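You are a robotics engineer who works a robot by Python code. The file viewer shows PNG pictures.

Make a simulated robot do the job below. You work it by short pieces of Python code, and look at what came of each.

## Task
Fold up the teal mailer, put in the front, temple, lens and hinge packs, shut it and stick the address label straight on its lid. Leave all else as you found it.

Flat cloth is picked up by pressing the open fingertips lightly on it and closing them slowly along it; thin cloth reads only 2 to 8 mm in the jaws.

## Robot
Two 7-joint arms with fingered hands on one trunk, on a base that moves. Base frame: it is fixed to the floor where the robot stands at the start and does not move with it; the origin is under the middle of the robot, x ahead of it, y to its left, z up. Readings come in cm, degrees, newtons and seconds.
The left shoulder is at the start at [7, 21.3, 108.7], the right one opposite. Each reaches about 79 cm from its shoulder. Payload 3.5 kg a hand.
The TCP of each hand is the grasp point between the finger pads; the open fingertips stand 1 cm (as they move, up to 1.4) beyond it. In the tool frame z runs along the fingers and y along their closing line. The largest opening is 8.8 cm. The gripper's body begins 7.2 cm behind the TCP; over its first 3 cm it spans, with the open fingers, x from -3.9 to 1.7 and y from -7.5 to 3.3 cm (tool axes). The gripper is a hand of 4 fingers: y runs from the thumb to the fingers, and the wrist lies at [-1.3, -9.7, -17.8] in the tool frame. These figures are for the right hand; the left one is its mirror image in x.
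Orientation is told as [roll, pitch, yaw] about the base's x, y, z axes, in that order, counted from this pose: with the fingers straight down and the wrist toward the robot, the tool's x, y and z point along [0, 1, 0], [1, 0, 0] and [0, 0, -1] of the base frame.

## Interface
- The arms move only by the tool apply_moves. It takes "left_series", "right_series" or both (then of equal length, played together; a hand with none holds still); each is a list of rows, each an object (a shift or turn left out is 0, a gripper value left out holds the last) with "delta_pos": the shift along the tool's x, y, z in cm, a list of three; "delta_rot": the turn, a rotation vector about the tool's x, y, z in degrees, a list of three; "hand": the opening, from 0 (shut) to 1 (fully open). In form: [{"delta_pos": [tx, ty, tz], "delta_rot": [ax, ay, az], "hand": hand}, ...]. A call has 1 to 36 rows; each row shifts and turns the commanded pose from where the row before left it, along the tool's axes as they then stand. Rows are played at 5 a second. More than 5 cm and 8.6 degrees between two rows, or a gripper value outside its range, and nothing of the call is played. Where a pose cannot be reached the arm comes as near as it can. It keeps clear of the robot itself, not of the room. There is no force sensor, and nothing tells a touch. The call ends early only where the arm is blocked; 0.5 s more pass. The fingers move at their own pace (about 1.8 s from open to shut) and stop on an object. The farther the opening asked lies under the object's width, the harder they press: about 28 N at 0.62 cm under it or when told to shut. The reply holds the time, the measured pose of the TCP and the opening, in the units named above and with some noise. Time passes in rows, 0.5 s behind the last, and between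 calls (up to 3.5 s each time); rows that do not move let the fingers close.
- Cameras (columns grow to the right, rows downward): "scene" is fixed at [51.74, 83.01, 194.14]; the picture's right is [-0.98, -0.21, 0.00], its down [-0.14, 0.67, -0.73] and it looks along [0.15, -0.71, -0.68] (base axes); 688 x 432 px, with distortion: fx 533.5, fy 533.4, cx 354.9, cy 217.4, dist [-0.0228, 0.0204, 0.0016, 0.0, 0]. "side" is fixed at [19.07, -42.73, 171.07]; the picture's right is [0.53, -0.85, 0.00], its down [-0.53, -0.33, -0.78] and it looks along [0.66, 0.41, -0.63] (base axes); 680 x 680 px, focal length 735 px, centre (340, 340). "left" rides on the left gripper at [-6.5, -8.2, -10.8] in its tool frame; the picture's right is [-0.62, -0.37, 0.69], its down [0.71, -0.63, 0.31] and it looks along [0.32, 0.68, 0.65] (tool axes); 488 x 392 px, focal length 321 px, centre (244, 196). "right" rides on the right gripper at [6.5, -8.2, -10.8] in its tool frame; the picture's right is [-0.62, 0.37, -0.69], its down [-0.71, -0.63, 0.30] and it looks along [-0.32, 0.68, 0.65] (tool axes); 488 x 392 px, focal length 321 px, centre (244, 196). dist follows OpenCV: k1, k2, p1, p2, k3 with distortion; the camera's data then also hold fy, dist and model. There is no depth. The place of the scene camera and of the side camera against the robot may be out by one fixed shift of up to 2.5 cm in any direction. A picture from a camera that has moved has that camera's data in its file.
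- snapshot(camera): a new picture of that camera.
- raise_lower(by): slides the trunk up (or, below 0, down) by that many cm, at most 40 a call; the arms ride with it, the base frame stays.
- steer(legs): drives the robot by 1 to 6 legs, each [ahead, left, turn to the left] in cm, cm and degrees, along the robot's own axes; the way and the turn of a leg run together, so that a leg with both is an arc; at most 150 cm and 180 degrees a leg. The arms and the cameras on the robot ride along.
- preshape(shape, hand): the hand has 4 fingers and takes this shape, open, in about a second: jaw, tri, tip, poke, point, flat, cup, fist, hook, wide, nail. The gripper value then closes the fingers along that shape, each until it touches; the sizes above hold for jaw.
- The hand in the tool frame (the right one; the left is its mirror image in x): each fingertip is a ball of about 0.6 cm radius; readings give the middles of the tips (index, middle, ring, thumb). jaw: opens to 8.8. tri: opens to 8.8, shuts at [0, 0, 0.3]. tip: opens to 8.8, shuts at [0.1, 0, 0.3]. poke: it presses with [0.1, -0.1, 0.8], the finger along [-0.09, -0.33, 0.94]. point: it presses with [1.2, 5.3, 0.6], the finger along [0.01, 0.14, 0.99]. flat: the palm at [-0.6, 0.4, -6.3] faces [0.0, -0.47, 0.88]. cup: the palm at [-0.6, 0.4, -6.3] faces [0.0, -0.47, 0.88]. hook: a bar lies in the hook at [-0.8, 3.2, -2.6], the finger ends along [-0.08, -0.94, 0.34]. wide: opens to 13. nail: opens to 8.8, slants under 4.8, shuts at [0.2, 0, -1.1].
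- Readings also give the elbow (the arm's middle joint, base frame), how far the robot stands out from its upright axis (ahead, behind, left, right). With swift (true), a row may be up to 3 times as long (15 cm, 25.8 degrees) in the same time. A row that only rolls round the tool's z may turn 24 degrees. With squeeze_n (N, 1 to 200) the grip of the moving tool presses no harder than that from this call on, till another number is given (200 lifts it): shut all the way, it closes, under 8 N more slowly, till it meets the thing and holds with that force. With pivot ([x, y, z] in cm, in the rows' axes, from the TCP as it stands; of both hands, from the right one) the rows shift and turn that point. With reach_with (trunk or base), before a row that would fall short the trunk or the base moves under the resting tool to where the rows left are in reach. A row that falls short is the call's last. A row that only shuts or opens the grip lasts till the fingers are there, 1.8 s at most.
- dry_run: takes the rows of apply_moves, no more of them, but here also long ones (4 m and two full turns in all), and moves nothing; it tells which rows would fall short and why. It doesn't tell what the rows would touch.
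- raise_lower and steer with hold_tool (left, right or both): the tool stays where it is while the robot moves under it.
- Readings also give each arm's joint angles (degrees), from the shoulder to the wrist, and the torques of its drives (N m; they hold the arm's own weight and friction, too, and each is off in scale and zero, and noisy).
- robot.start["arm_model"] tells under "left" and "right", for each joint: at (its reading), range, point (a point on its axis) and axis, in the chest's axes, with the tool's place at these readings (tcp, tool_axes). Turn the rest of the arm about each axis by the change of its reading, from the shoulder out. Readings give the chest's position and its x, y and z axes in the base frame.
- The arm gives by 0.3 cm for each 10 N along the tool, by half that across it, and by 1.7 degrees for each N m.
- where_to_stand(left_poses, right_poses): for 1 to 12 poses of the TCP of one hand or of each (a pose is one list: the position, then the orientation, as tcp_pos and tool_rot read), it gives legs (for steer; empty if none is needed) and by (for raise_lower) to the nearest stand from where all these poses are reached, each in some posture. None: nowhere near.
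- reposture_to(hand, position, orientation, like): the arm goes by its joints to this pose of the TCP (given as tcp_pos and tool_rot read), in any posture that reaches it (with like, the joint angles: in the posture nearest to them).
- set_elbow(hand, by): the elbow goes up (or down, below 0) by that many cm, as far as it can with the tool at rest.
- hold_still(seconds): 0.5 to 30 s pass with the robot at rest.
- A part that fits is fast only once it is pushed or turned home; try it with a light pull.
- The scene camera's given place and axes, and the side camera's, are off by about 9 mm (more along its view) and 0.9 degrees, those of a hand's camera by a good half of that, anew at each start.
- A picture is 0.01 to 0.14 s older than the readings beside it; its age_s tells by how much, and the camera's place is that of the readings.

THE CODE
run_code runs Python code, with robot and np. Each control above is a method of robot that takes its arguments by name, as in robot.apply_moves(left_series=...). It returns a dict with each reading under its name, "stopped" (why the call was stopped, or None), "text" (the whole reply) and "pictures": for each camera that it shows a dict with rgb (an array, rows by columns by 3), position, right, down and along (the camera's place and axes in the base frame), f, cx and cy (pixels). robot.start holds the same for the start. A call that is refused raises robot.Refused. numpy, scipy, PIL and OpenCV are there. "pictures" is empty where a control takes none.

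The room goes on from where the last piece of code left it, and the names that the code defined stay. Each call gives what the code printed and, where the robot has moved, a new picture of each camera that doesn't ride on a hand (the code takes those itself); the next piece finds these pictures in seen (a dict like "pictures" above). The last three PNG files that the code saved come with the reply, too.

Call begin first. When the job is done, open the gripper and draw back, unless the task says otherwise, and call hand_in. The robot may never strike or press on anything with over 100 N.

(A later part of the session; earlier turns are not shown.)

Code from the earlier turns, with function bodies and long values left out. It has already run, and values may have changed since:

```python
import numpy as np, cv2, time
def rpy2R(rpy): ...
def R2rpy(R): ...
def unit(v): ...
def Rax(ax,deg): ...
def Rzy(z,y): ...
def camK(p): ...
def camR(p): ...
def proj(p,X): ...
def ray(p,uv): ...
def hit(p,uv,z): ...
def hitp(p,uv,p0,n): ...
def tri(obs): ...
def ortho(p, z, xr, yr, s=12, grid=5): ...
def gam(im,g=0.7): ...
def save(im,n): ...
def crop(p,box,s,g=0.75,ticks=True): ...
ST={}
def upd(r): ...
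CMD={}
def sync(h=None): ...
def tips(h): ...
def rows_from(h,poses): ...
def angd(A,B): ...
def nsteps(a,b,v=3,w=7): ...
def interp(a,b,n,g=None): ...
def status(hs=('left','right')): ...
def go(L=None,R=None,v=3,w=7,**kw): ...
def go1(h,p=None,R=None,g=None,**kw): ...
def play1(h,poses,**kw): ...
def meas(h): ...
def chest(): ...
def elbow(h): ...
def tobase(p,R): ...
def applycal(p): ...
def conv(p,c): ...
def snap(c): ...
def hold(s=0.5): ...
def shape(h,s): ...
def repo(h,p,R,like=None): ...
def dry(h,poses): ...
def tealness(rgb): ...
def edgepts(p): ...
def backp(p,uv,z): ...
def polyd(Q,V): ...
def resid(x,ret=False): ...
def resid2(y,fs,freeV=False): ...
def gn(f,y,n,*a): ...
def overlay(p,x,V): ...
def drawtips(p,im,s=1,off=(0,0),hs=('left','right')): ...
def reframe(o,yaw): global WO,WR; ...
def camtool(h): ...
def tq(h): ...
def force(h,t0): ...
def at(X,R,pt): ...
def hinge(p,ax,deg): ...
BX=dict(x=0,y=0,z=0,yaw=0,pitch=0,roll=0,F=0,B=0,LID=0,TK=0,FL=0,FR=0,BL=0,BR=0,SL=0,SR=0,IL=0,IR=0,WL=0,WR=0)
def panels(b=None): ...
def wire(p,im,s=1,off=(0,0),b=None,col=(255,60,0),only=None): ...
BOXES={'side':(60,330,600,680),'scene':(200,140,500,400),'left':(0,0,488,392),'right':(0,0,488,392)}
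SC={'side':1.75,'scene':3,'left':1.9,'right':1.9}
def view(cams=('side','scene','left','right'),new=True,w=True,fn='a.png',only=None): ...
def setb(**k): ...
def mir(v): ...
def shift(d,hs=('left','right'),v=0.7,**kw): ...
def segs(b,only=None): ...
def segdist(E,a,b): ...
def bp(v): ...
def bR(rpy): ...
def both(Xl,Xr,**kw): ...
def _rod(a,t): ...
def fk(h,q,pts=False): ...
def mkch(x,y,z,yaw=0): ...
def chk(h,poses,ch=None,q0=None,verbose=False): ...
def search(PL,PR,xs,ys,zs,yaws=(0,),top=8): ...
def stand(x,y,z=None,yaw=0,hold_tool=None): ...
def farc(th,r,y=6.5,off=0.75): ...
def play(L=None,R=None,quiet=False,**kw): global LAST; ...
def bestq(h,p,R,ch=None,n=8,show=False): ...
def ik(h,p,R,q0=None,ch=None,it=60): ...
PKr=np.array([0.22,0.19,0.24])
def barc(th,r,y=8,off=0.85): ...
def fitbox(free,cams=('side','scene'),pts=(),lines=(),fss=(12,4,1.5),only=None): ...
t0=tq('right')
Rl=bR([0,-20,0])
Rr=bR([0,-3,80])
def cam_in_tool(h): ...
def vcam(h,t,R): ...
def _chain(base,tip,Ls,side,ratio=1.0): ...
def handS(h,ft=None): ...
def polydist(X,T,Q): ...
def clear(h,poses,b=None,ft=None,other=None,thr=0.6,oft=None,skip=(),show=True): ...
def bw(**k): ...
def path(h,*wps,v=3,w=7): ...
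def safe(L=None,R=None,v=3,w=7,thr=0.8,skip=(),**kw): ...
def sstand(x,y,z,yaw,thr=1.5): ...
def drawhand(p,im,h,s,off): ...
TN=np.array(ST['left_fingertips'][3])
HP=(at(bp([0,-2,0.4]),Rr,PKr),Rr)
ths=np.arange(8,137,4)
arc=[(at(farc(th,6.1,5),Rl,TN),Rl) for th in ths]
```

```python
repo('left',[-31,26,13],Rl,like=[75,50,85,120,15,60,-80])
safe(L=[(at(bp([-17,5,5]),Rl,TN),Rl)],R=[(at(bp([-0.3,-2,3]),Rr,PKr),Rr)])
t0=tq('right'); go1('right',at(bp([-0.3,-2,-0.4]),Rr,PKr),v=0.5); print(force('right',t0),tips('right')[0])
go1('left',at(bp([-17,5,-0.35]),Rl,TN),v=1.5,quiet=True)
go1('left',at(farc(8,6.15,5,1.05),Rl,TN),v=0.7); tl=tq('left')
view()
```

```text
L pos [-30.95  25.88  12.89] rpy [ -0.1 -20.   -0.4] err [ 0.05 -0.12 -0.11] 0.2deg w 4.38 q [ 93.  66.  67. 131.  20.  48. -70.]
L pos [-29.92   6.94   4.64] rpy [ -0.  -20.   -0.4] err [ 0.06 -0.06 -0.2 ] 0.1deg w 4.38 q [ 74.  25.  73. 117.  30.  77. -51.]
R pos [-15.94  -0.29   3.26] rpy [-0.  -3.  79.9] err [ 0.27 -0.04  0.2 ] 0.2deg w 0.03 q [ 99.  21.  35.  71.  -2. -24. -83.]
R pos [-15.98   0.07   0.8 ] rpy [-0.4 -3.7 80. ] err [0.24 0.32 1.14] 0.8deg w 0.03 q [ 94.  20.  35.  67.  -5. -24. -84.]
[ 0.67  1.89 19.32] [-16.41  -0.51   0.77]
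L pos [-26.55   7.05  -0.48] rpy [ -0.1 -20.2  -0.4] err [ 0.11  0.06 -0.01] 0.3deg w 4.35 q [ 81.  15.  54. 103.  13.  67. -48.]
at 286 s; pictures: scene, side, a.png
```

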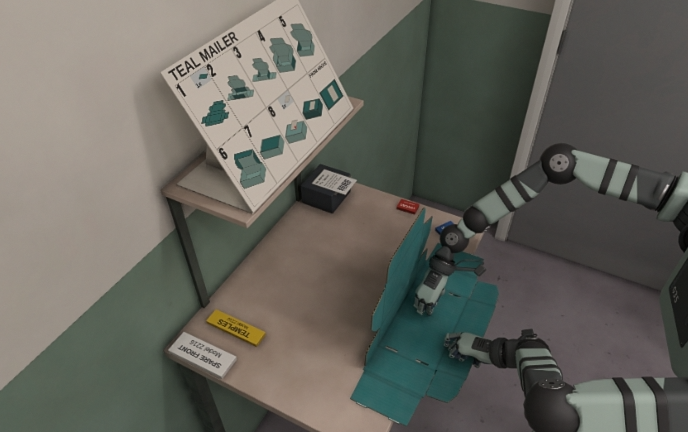

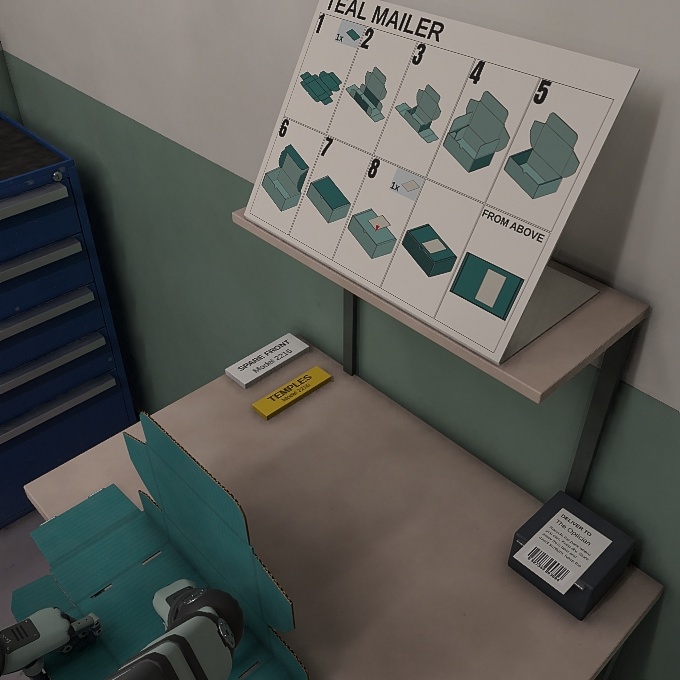

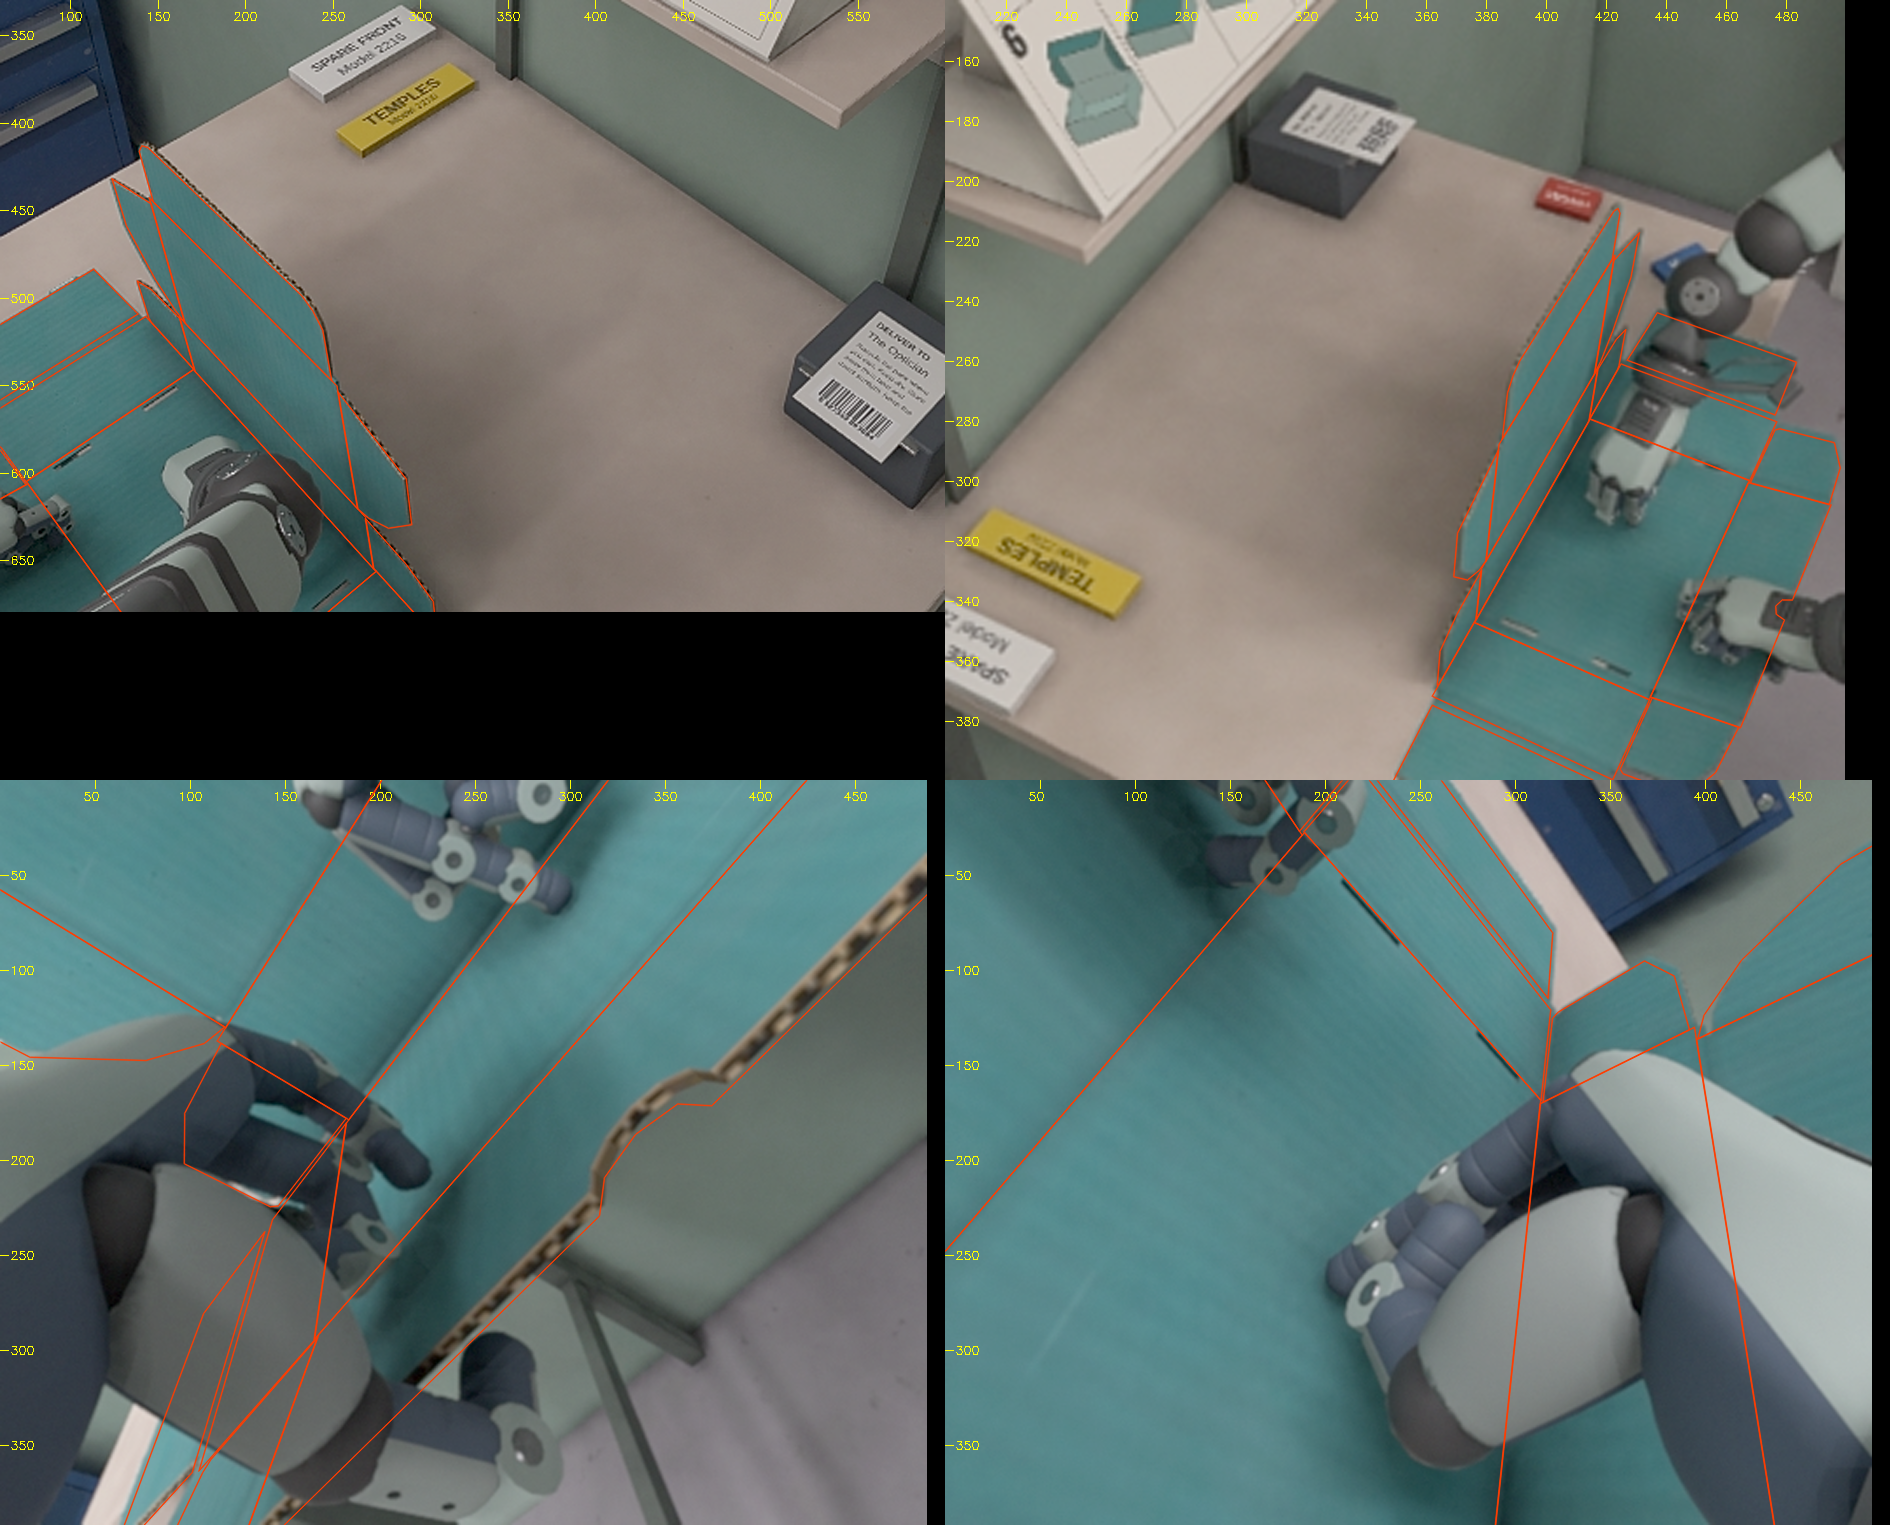

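```python
play1('left',[(at(farc(th,5.95,5),Rl,TN),Rl) for th in np.arange(8,137,4)]); print(force('right',t0),ST['left_fingertips'][3],tips('left')[3],farc(136,5.95,5))
setb(F=133); view(fn='b.png')
play1('left',[(at(farc(th,5.95,5),Rl,TN),Rl) for th in np.arange(132,75,-4)]); hold(1)
setb(F=90); view()
```

```text
L pos [-16.79   6.94   4.71] rpy [ -0.2 -20.2  -0.4] err [-0.12 -0.    0.32] 0.4deg w 4.34 q [ 82.  13.  68.  86.  23.  51. -53.]
[ 0.15 -5.84 22.75] [0.02, -2.89, -1.14] [-19.89   6.99   4.78] [-19.76   7.01   4.38]
L pos [-22.58   6.96   5.28] rpy [ -0.  -20.3  -0.4] err [ 0.01 -0.01 -0.03] 0.3deg w 4.35 q [ 81.  19.  70. 101.  28.  62. -49.]
at 297 s; pictures: scene, side, b.png, a.png
```

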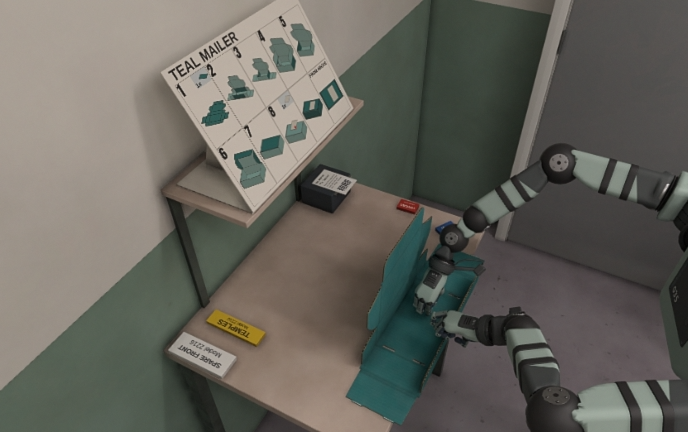

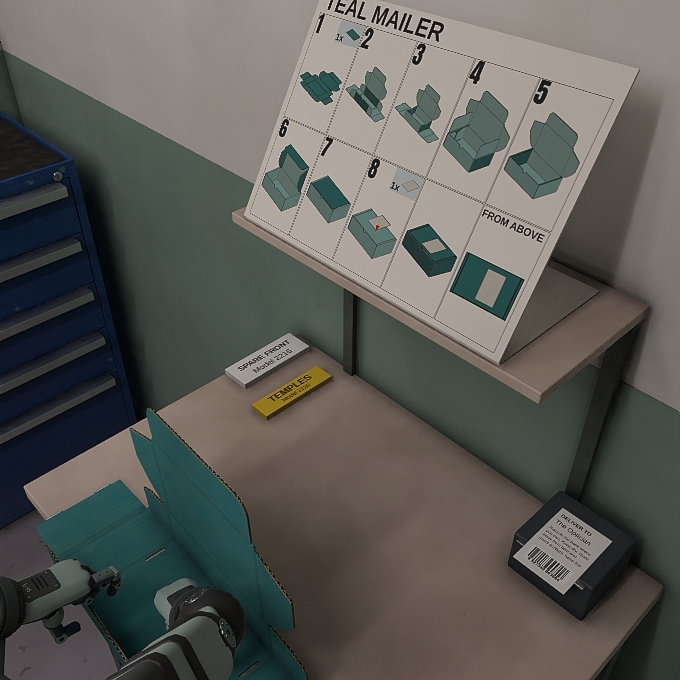

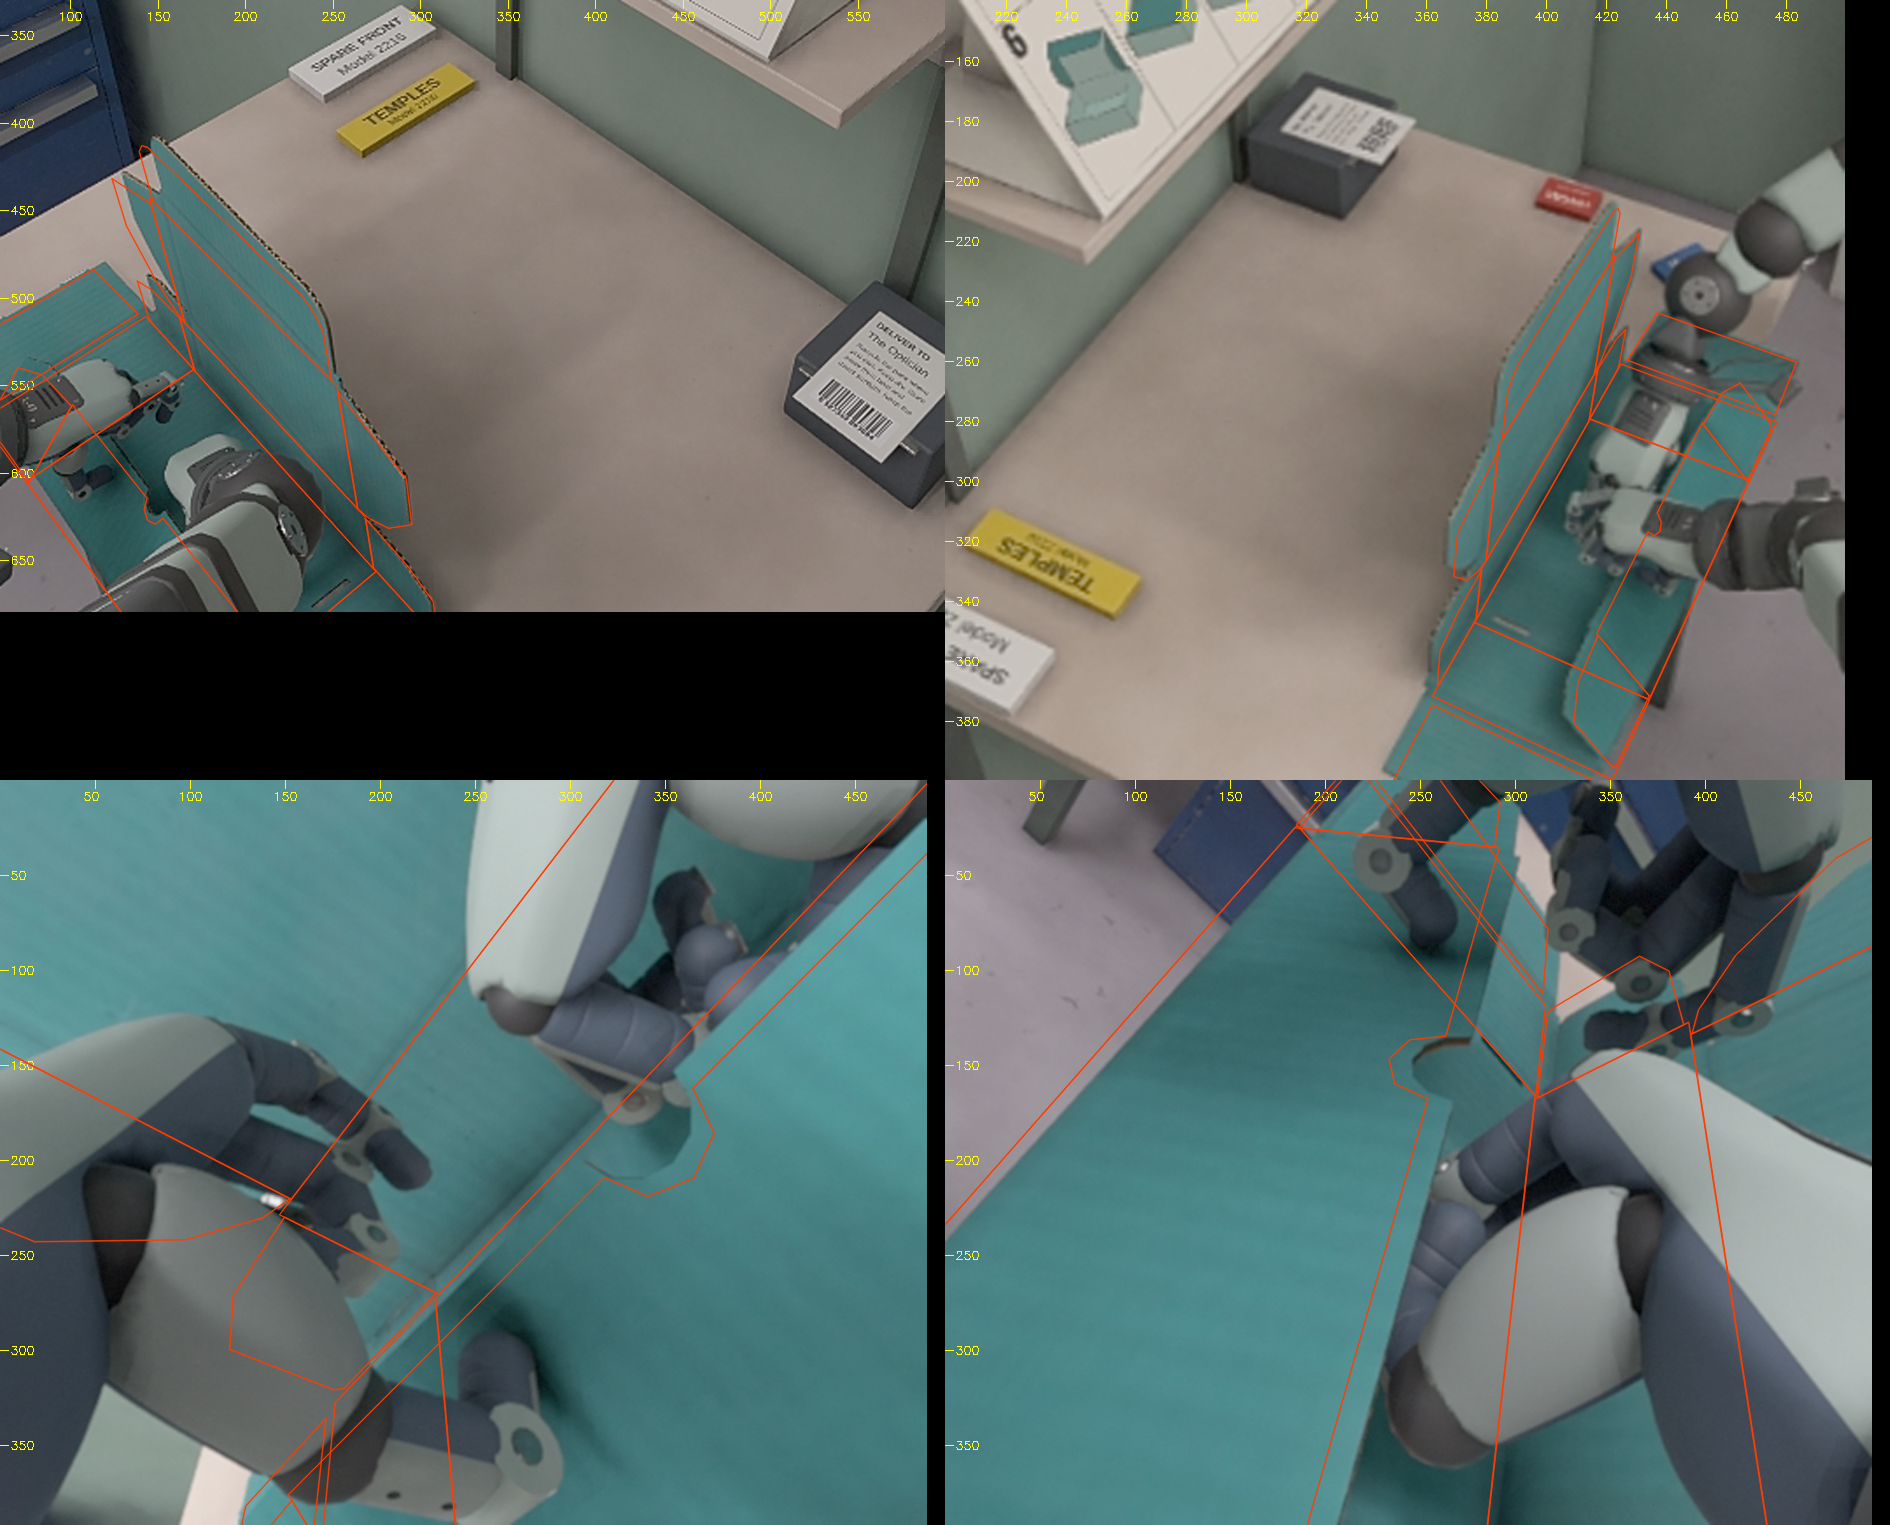

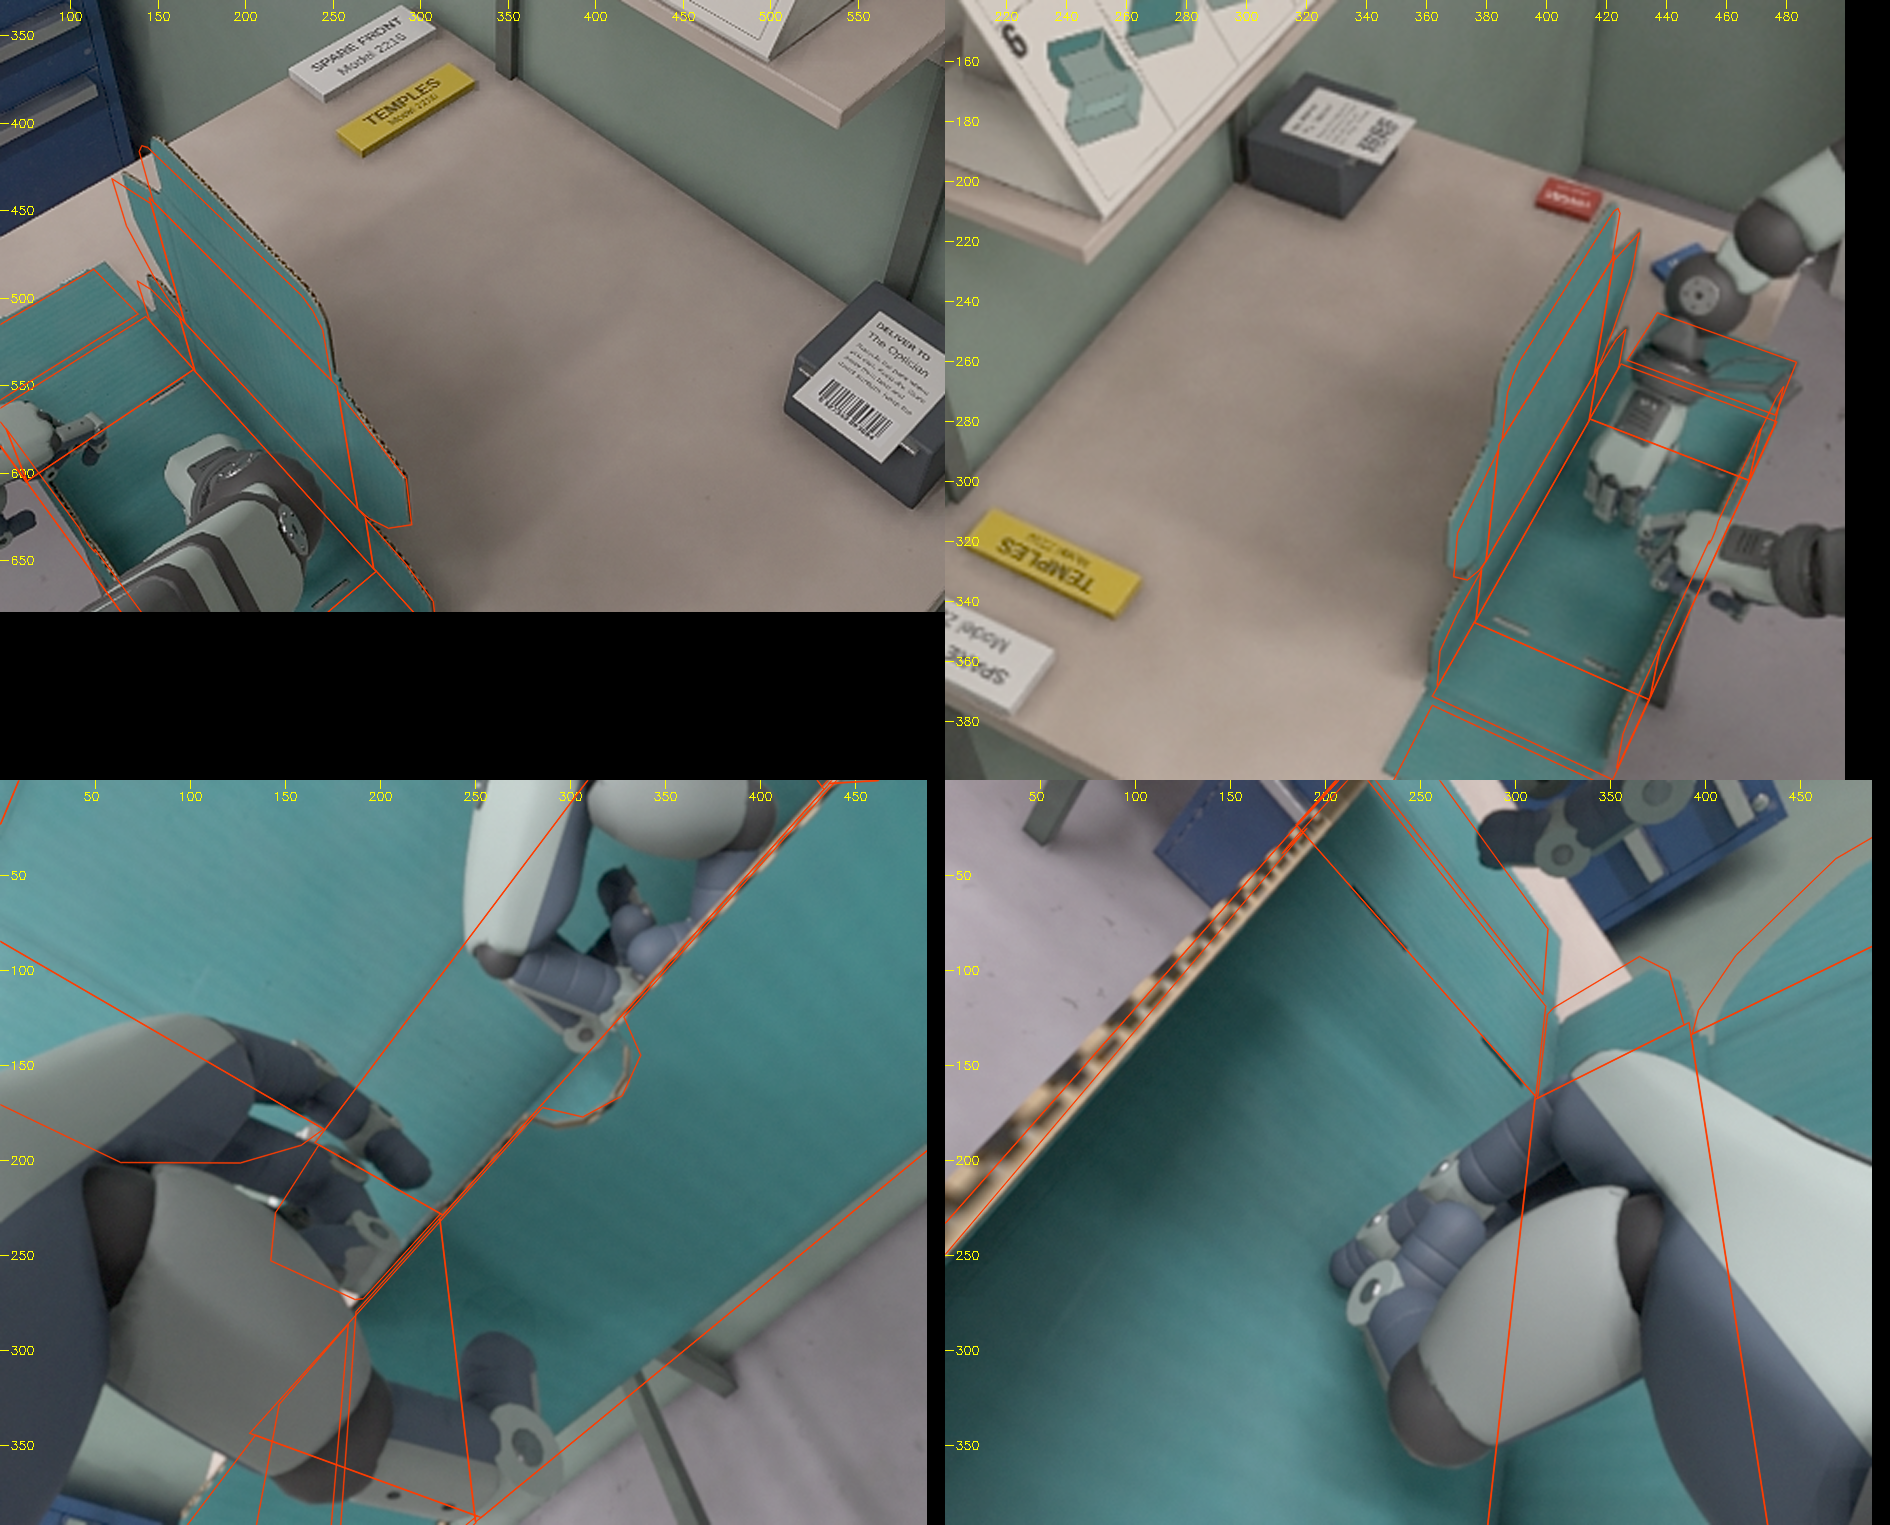

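```python
setb(x=-15.6,yaw=-1.3,F=88)
def D(c,x,y):
    # display pixel of the 2x2 view -> (cam, uv)
    W=945; ox=0 if c in('side','left') else W; oy=0 if c in('side','scene') else 780
    return c,np.array([(x-ox)/SC[c]-0.5+BOXES[c][0],(y-oy)/SC[c]-0.5+BOXES[c][1]])
fitbox(['x','y','yaw','B','F'],('side','scene'),pts=[D('left',622,1013)+('F',7),D('left',535,1106)+('F',3)],lines=[D('left',830,785)+('F',2,8),D('right',945,1212)+('F',2,8),D('right',1345,780)+('F',2,8),D('left',927,1122)+('F',0,1),D('left',700,1325)+('F',0,1)],fss=(4,1.5))
view(new=False)
```

```text
{'x': -15.69, 'y': 1.89, 'yaw': -1.38, 'B': 91.56, 'F': 86.88} rms 0.83
at 297 s; pictures: a.png
```

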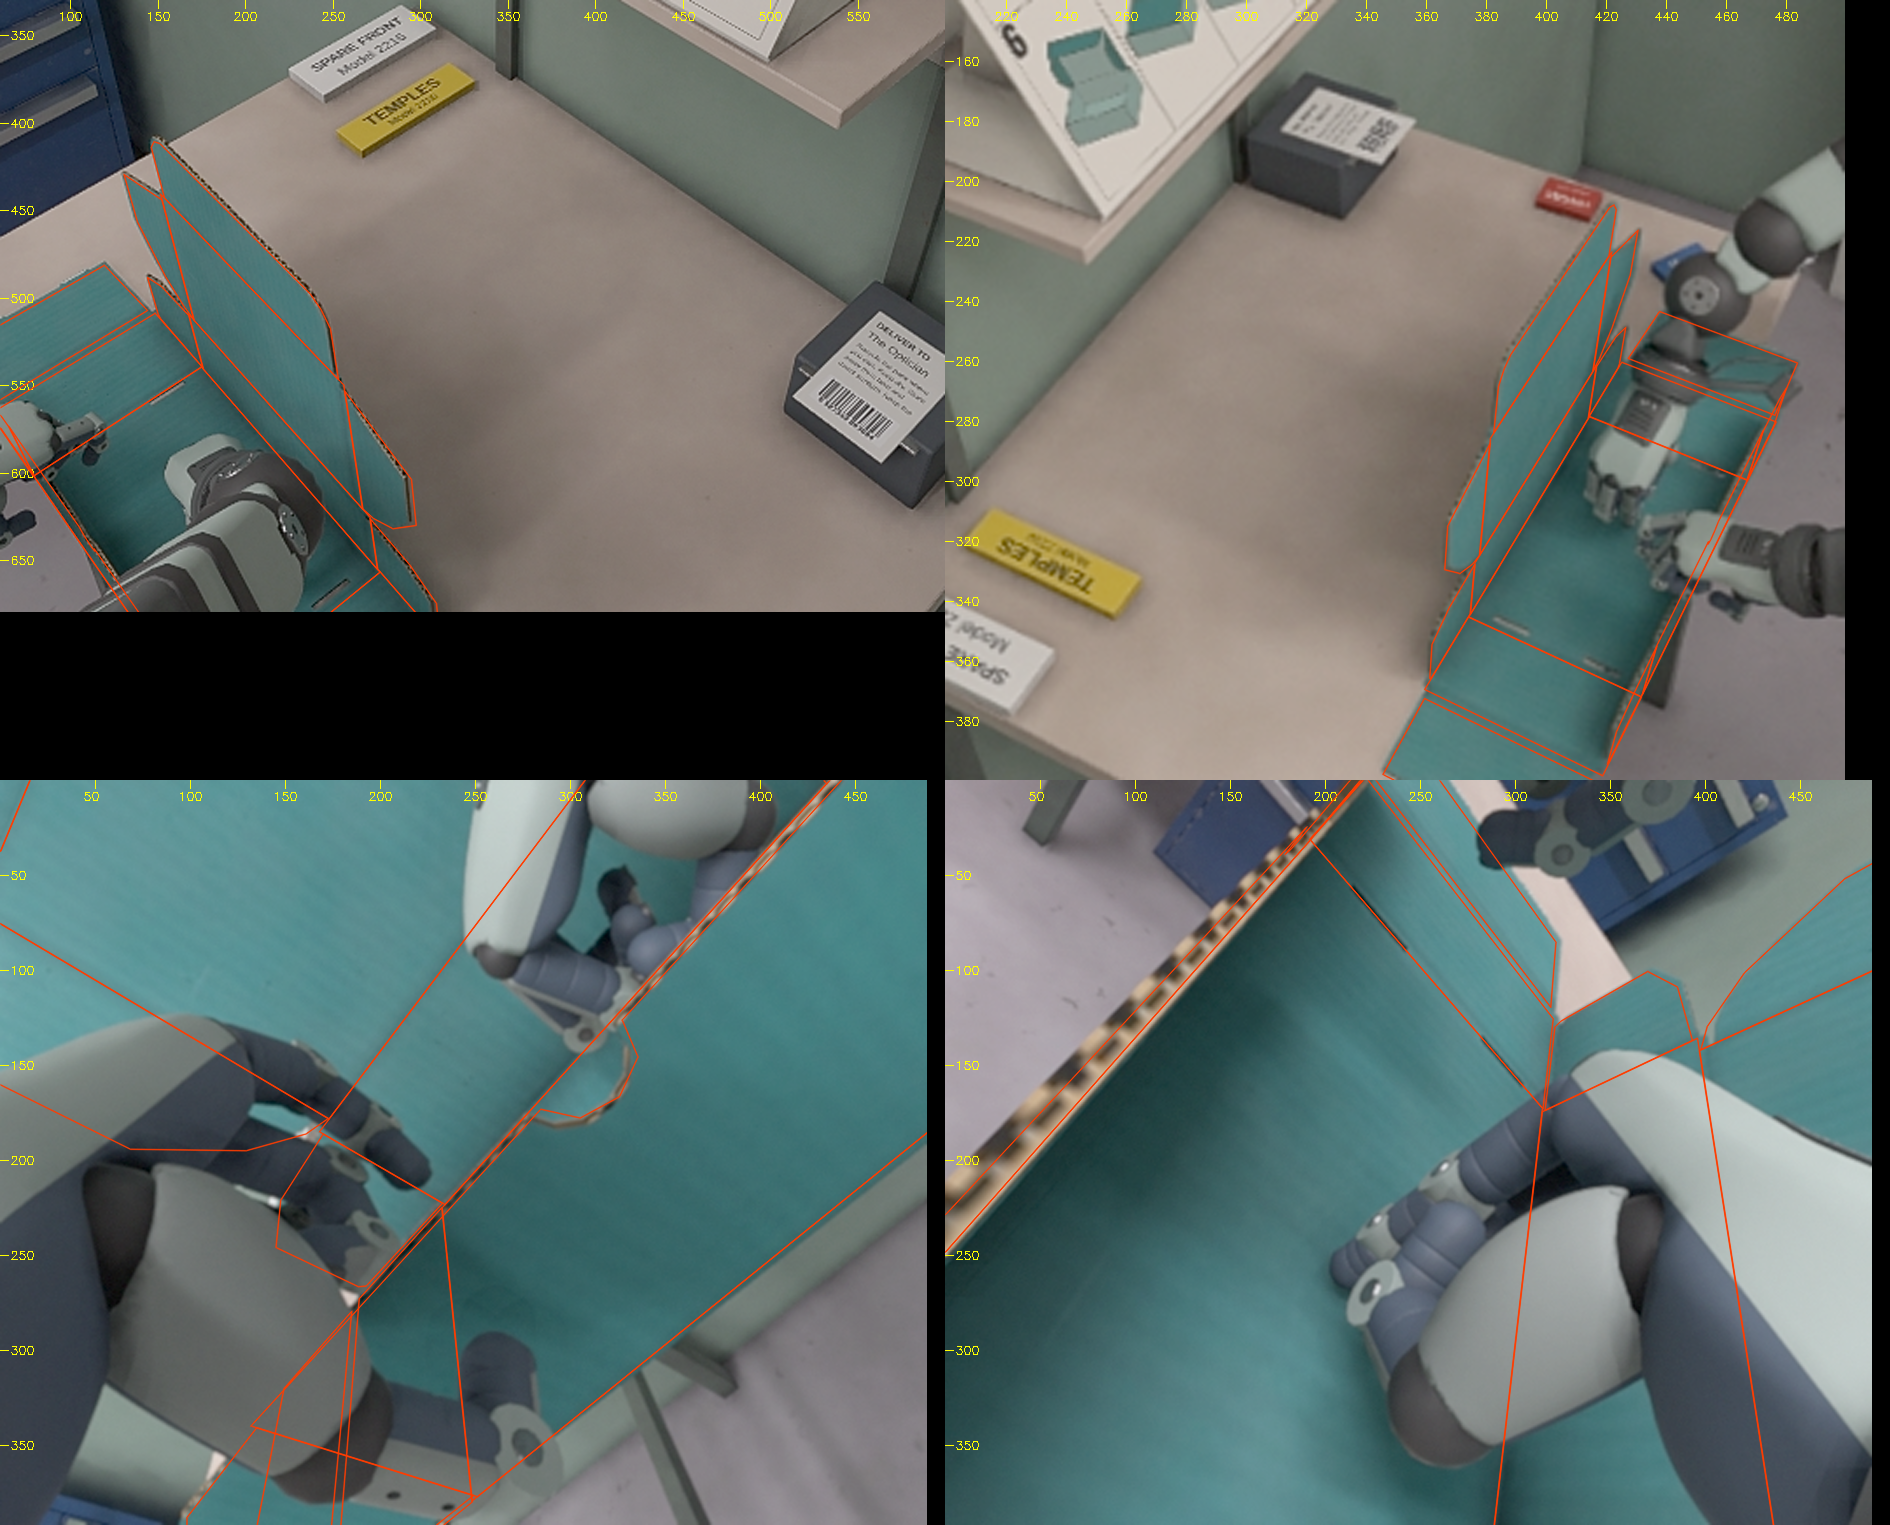

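```python
SH={'point':[[1.13,4.93,0.2],[-0.82,-0.59,-4.74],[-2.08,-0.79,-5.19],[1.52,2.62,-2.2]],
    'poke':[[0.2,0.15,0.26],[-0.66,-0.31,-4.0],[-2.12,-0.56,-4.54],[0.59,-0.17,-3.4]],
    'nail5':[[0.1,2.78,-1.07],[-0.75,-0.27,-3.97],[-2.13,-0.63,-4.74],[0,-2.85,-1.1]],
    'flat':[[1.0,7.8,-1.7],[-0.93,8.88,-1.62],[-2.7,8.2,-2.0],[3.42,4.73,-3.95]]}
def jawft(g):
    y=0.6+4.35*g; return [[0.47,y,0.25],[-0.9,y,0.3],[-2.3,y,0],[0,-y-0.07,0.3-0.2*g]]
def tipft(g):
    y=0.6+4.3*g; return [[0,y,0.3],[-0.75,-0.27,-3.97],[-2.13,-0.63,-4.74],[0,-y-0.07,0.3-0.2*g]]
def FTS(h,ft): return np.array(SH[ft] if isinstance(ft,str) else ft,float)*[1 if h=='right' else -1,1,1]
def earpt(e,phi,r=5.5,z=4.3,off=0.75):
    sx=-1 if e[0]=='F' else 1; sy=1 if e[1]=='L' else -1; t=np.radians(phi)
    return bp([sx*(7.45-r*np.sin(t)+off*np.cos(t)),sy*(11.6+r*np.cos(t)+off*np.sin(t)),z])
def earplan(h,e,R,ft,ph,k=0,**kw):
    return [(at(earpt(e,p,**kw),R,FTS(h,ft)[k]),R) for p in ph]
ph=np.arange(-15,141,5)
HR=bR([0,-3,70]); HP=(at(bp([-0.3,-2.5,0.4]),HR,PKr),HR)
for e,yw,pt,b0 in [('BL',-75,-25,{}),('BL',-85,-25,{}),('FL',-85,-25,{'BL':95}),('FL',-75,-25,{'BL':95})]:
    R=bR([0,pt,yw]); ps=earplan('left',e,R,'point',ph); print(e,yw,pt)
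    clear('left',ps,[bw(**{e:max(0,p)},**b0) for p in ph],ft=FTS('left','point'),other=HP)
```

```text
BL -75 -25
left BL-index 0.1@3; BL-indextip -0.0@31; WL-palm 0.4@31; WL-ring 0.6@31
BL -85 -25
left BL-index 0.1@31; BL-indextip -0.0@31; WL-palm -0.8@31; WL-ring -0.3@31
FL -85 -25
left FL-index -0.3@4; FL-indextip -0.2@3
FL -75 -25
left FL-index -0.3@3; FL-indextip -0.2@3
at 297 s; pictures: none, as the robot has not moved
```

```python
def sarc(s,th,r=14,x=-5.9,off=0.75):
    t=np.radians(th); return bp([x,s*(11.85+r*np.cos(t)+off*np.sin(t)),-0.12+r*np.sin(t)-off*np.cos(t)])
def rarc(s,I,r=5.8,x=-5.9,off=0.75):
    t=np.radians(I); h=np.radians(I/2); hy=11.85-0.7*np.sin(h); hz=7.28+0.7*np.cos(h)
    return bp([x,s*(hy-r*np.sin(t)+off*np.cos(t)),hz+r*np.cos(t)+off*np.sin(t)])
def pinchplan(h,Is,x=-1.0):
    s=1 if h=='left' else -1; out=[]; fts=[]
    for I in Is:
        be=np.interp(I,[0,60,90,135,180],[-40,-35,-25,-3,0]); r=np.interp(I,[90,135,180],[5.5,5.4,4.5])
        F=rarc(s,I,r,x,0.72); T0=bp([x,s*12.65,0]); R=bR([0,be,-90*s]); u=Rax([0,0,1],BX['yaw'])@[0,s,0]
        sep=((T0-F)@u)/np.cos(np.radians(be)); g=float(np.clip(((sep-0.07)/2-0.6)/4.35,0,1)) if I>=90 else 0.75
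        ft=FTS(h,jawft(g)); out.append((at(F,R,[0,ft[0][1],0.25]),R,g)); fts.append(ft)
    return out,fts
b90=dict(FL=92,BL=92,SL=90)
Is=np.arange(30,181,10); PP,fts=pinchplan('left',Is)
HP=(at(bp([-0.3,-4,0.4]),HR,PKr),HR)
for I,p,f in zip(Is,PP,fts): print(I,round(p[2],2),end=' '); clear('left',[p],bw(IL=I,**b90),ft=f,other=HP,thr=0.4)
RS=bR([0,-20,-80]); ths=np.arange(0,91,10); LS=[(at(sarc(1,t),RS,TN),RS) for t in ths]
clear('left',LS,[bw(FL=92,BL=92,SL=t) for t in ths],other=HP)
RB_=bR([0,-25,-70]); RF_=bR([0,-25,-90])
PL=earplan('left','BL',RB_,'point',[-15,140])+earplan('left','FL',RF_,'point',[-15,140])+[LS[0],LS[-1],PP[0],PP[-1]]
search(PL,[HP],[-58,-64,-70],[10,18,26],[30,38],[-10,-22,-34])
```

```text
30 0.75 left IL-indextip -0.0@0; IL-middletip -0.1@0; IL-ringtip 0.2@0
40 0.75 left IL-indextip -0.1@0; IL-middletip -0.1@0; IL-ringtip 0.2@0
50 0.75 left IL-indextip -0.1@0; IL-middletip -0.1@0; IL-ringtip 0.2@0
60 0.75 left IL-indextip -0.1@0; IL-middletip -0.1@0; IL-ringtip 0.2@0
70 0.75 left IL-indextip -0.1@0; IL-middletip -0.1@0; IL-ringtip 0.2@0
80 0.75 left IL-indextip -0.1@0; IL-middletip -0.1@0; IL-ringtip 0.1@0
90 0.72 left IL-indextip -0.1@0; IL-middletip -0.1@0; IL-ringtip 0.1@0; SL-thumbtip 0.1@0
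100 0.69 left IL-indextip -0.1@0; IL-middletip -0.1@0; IL-ringtip 0.1@0; SL-thumbtip 0.1@0
110 0.66 left IL-indextip -0.1@0; IL-middletip -0.1@0; IL-ringtip 0.1@0; SL-thumbtip 0.1@0
120 0.61 left IL-indextip -0.1@0; IL-middletip -0.1@0; IL-ringtip 0.1@0; SL-thumbtip 0.1@0
130 0.55 left IL-indextip -0.1@0; IL-middletip -0.1@0; IL-ringtip 0.1@0; SL-thumbtip 0.1@0
140 0.48 left IL-indextip -0.1@0; IL-middletip -0.1@0; IL-ringtip 0.1@0; SL-thumbtip 0.1@0
150 0.39 left IL-indextip -0.0@0; IL-middletip -0.1@0; IL-ringtip 0.1@0; SL-thumbtip 0.1@0
160 0.3 left IL-indextip -0.0@0; IL-middletip -0.0@0; IL-ringtip 0.1@0; SL-thumbtip 0.1@0
170 0.2 left IL-indextip -0.0@0; IL-middletip -0.0@0; IL-ringtip 0.0@0; SL-thumbtip 0.1@0
180 0.11 left BL-middletip 0.4@0; BL-ringtip 0.3@0; FL-indextip 0.3@0; FL-middletip 0.4@0; IL-indextip 0.0@0; IL-middletip 0.0@0; IL-ringtip 0.0@0; SL-thumbtip 0.1@0
left IL-indextip 0.3@0; IL-thumb 0.1@0; IL-thumbtip 0.1@9
[40.2, 40.2, 45.2, -70.0, 18.0, 38.0, -10.0]
[36.7, 36.7, 49.2, -70.0, 18.0, 30.0, -10.0]
[36.4, 36.4, 38.7, -70.0, 10.0, 38.0, -10.0]
[34.5, 34.5, 59.1, -64.0, 26.0, 38.0, -10.0]
[33.0, 33.0, 42.6, -70.0, 10.0, 30.0, -10.0]
[32.8, 32.8, 53.6, -70.0, 26.0, 30.0, -10.0]
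[31.3, 31.3, 32.3, -70.0, 26.0, 30.0, -22.0]
[29.9, 29.9, 49.5, -70.0, 26.0, 38.0, -10.0]
at 297 s; pictures: none, as the robot has not moved
```

```python
go(L=(CMD['left'][0]+[0,0,7],None),R=(CMD['right'][0]+[0,0,11],None),v=2,quiet=True)
safe(L=[([-30,22,15],rpy2R([0,-15,-25]))],R=[([-27,-10,14],rpy2R([0,-3,65]))])
sstand(-69,19,38,-10)
shape('left','point'); hold(0.5); print(ST['left_fingertips']); PT=np.array(ST['left_fingertips'][0])
HP=(at(bp([-0.3,-2.5,0.4]),HR,PKr),HR)
safe(L=[(at(bp([4,26,10]),RB_,PT),RB_)],R=[(HP[0]+[0,0,12],HR),(HP[0]+[0,0,2],HR)])
view()
```

```text
L pos [-29.87  22.26  15.05] rpy [  0.1 -14.8 -24.9] err [0.13 0.26 0.05] 0.3deg w 4.35 q [ 86.  64.  86. 122.  33.  20. -82.]
R pos [-26.91 -10.17  13.73] rpy [ 0.1 -2.9 65.1] err [ 0.09 -0.17 -0.27] 0.2deg w 0.03 q [132.  48.  25. 121.  11.  -2. -79.]
chest [-68.93  18.91  38.08]
L pos [-17.87  25.5   14.86] rpy [  0.1 -14.8 -46.6] err [0. 0. 0.] 0.0deg w 4.35 q [ 86.  64.  86. 122.  33.  20. -82.]
R pos [-27.13  -5.77  13.89] rpy [ 0.1 -3.1 43.3] err [0. 0. 0.] 0.0deg w 0.03 q [132.  48.  25. 121.  11.  -2. -79.]
[[-1.12, 5.22, -0.03], [0.83, -0.58, -4.85], [2.09, -0.79, -5.34], [-1.54, 2.61, -2.34]]
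L pos [-11.6   32.58   7.52] rpy [ -0.1 -25.1 -71.5] err [-0.09 -0.04 -0.08] 0.2deg w 8.05 q [  76.   62.   78.   84.   12.  -32. -115.]
R pos [-15.62  -1.09   2.65] rpy [-0.3 -2.7 68.5] err [ 0.3  -0.21  0.19] 0.4deg w 0.03 q [ 98.  22.  33.  71.  -5. -31. -92.]
at 310 s; pictures: scene, side, a.png
```

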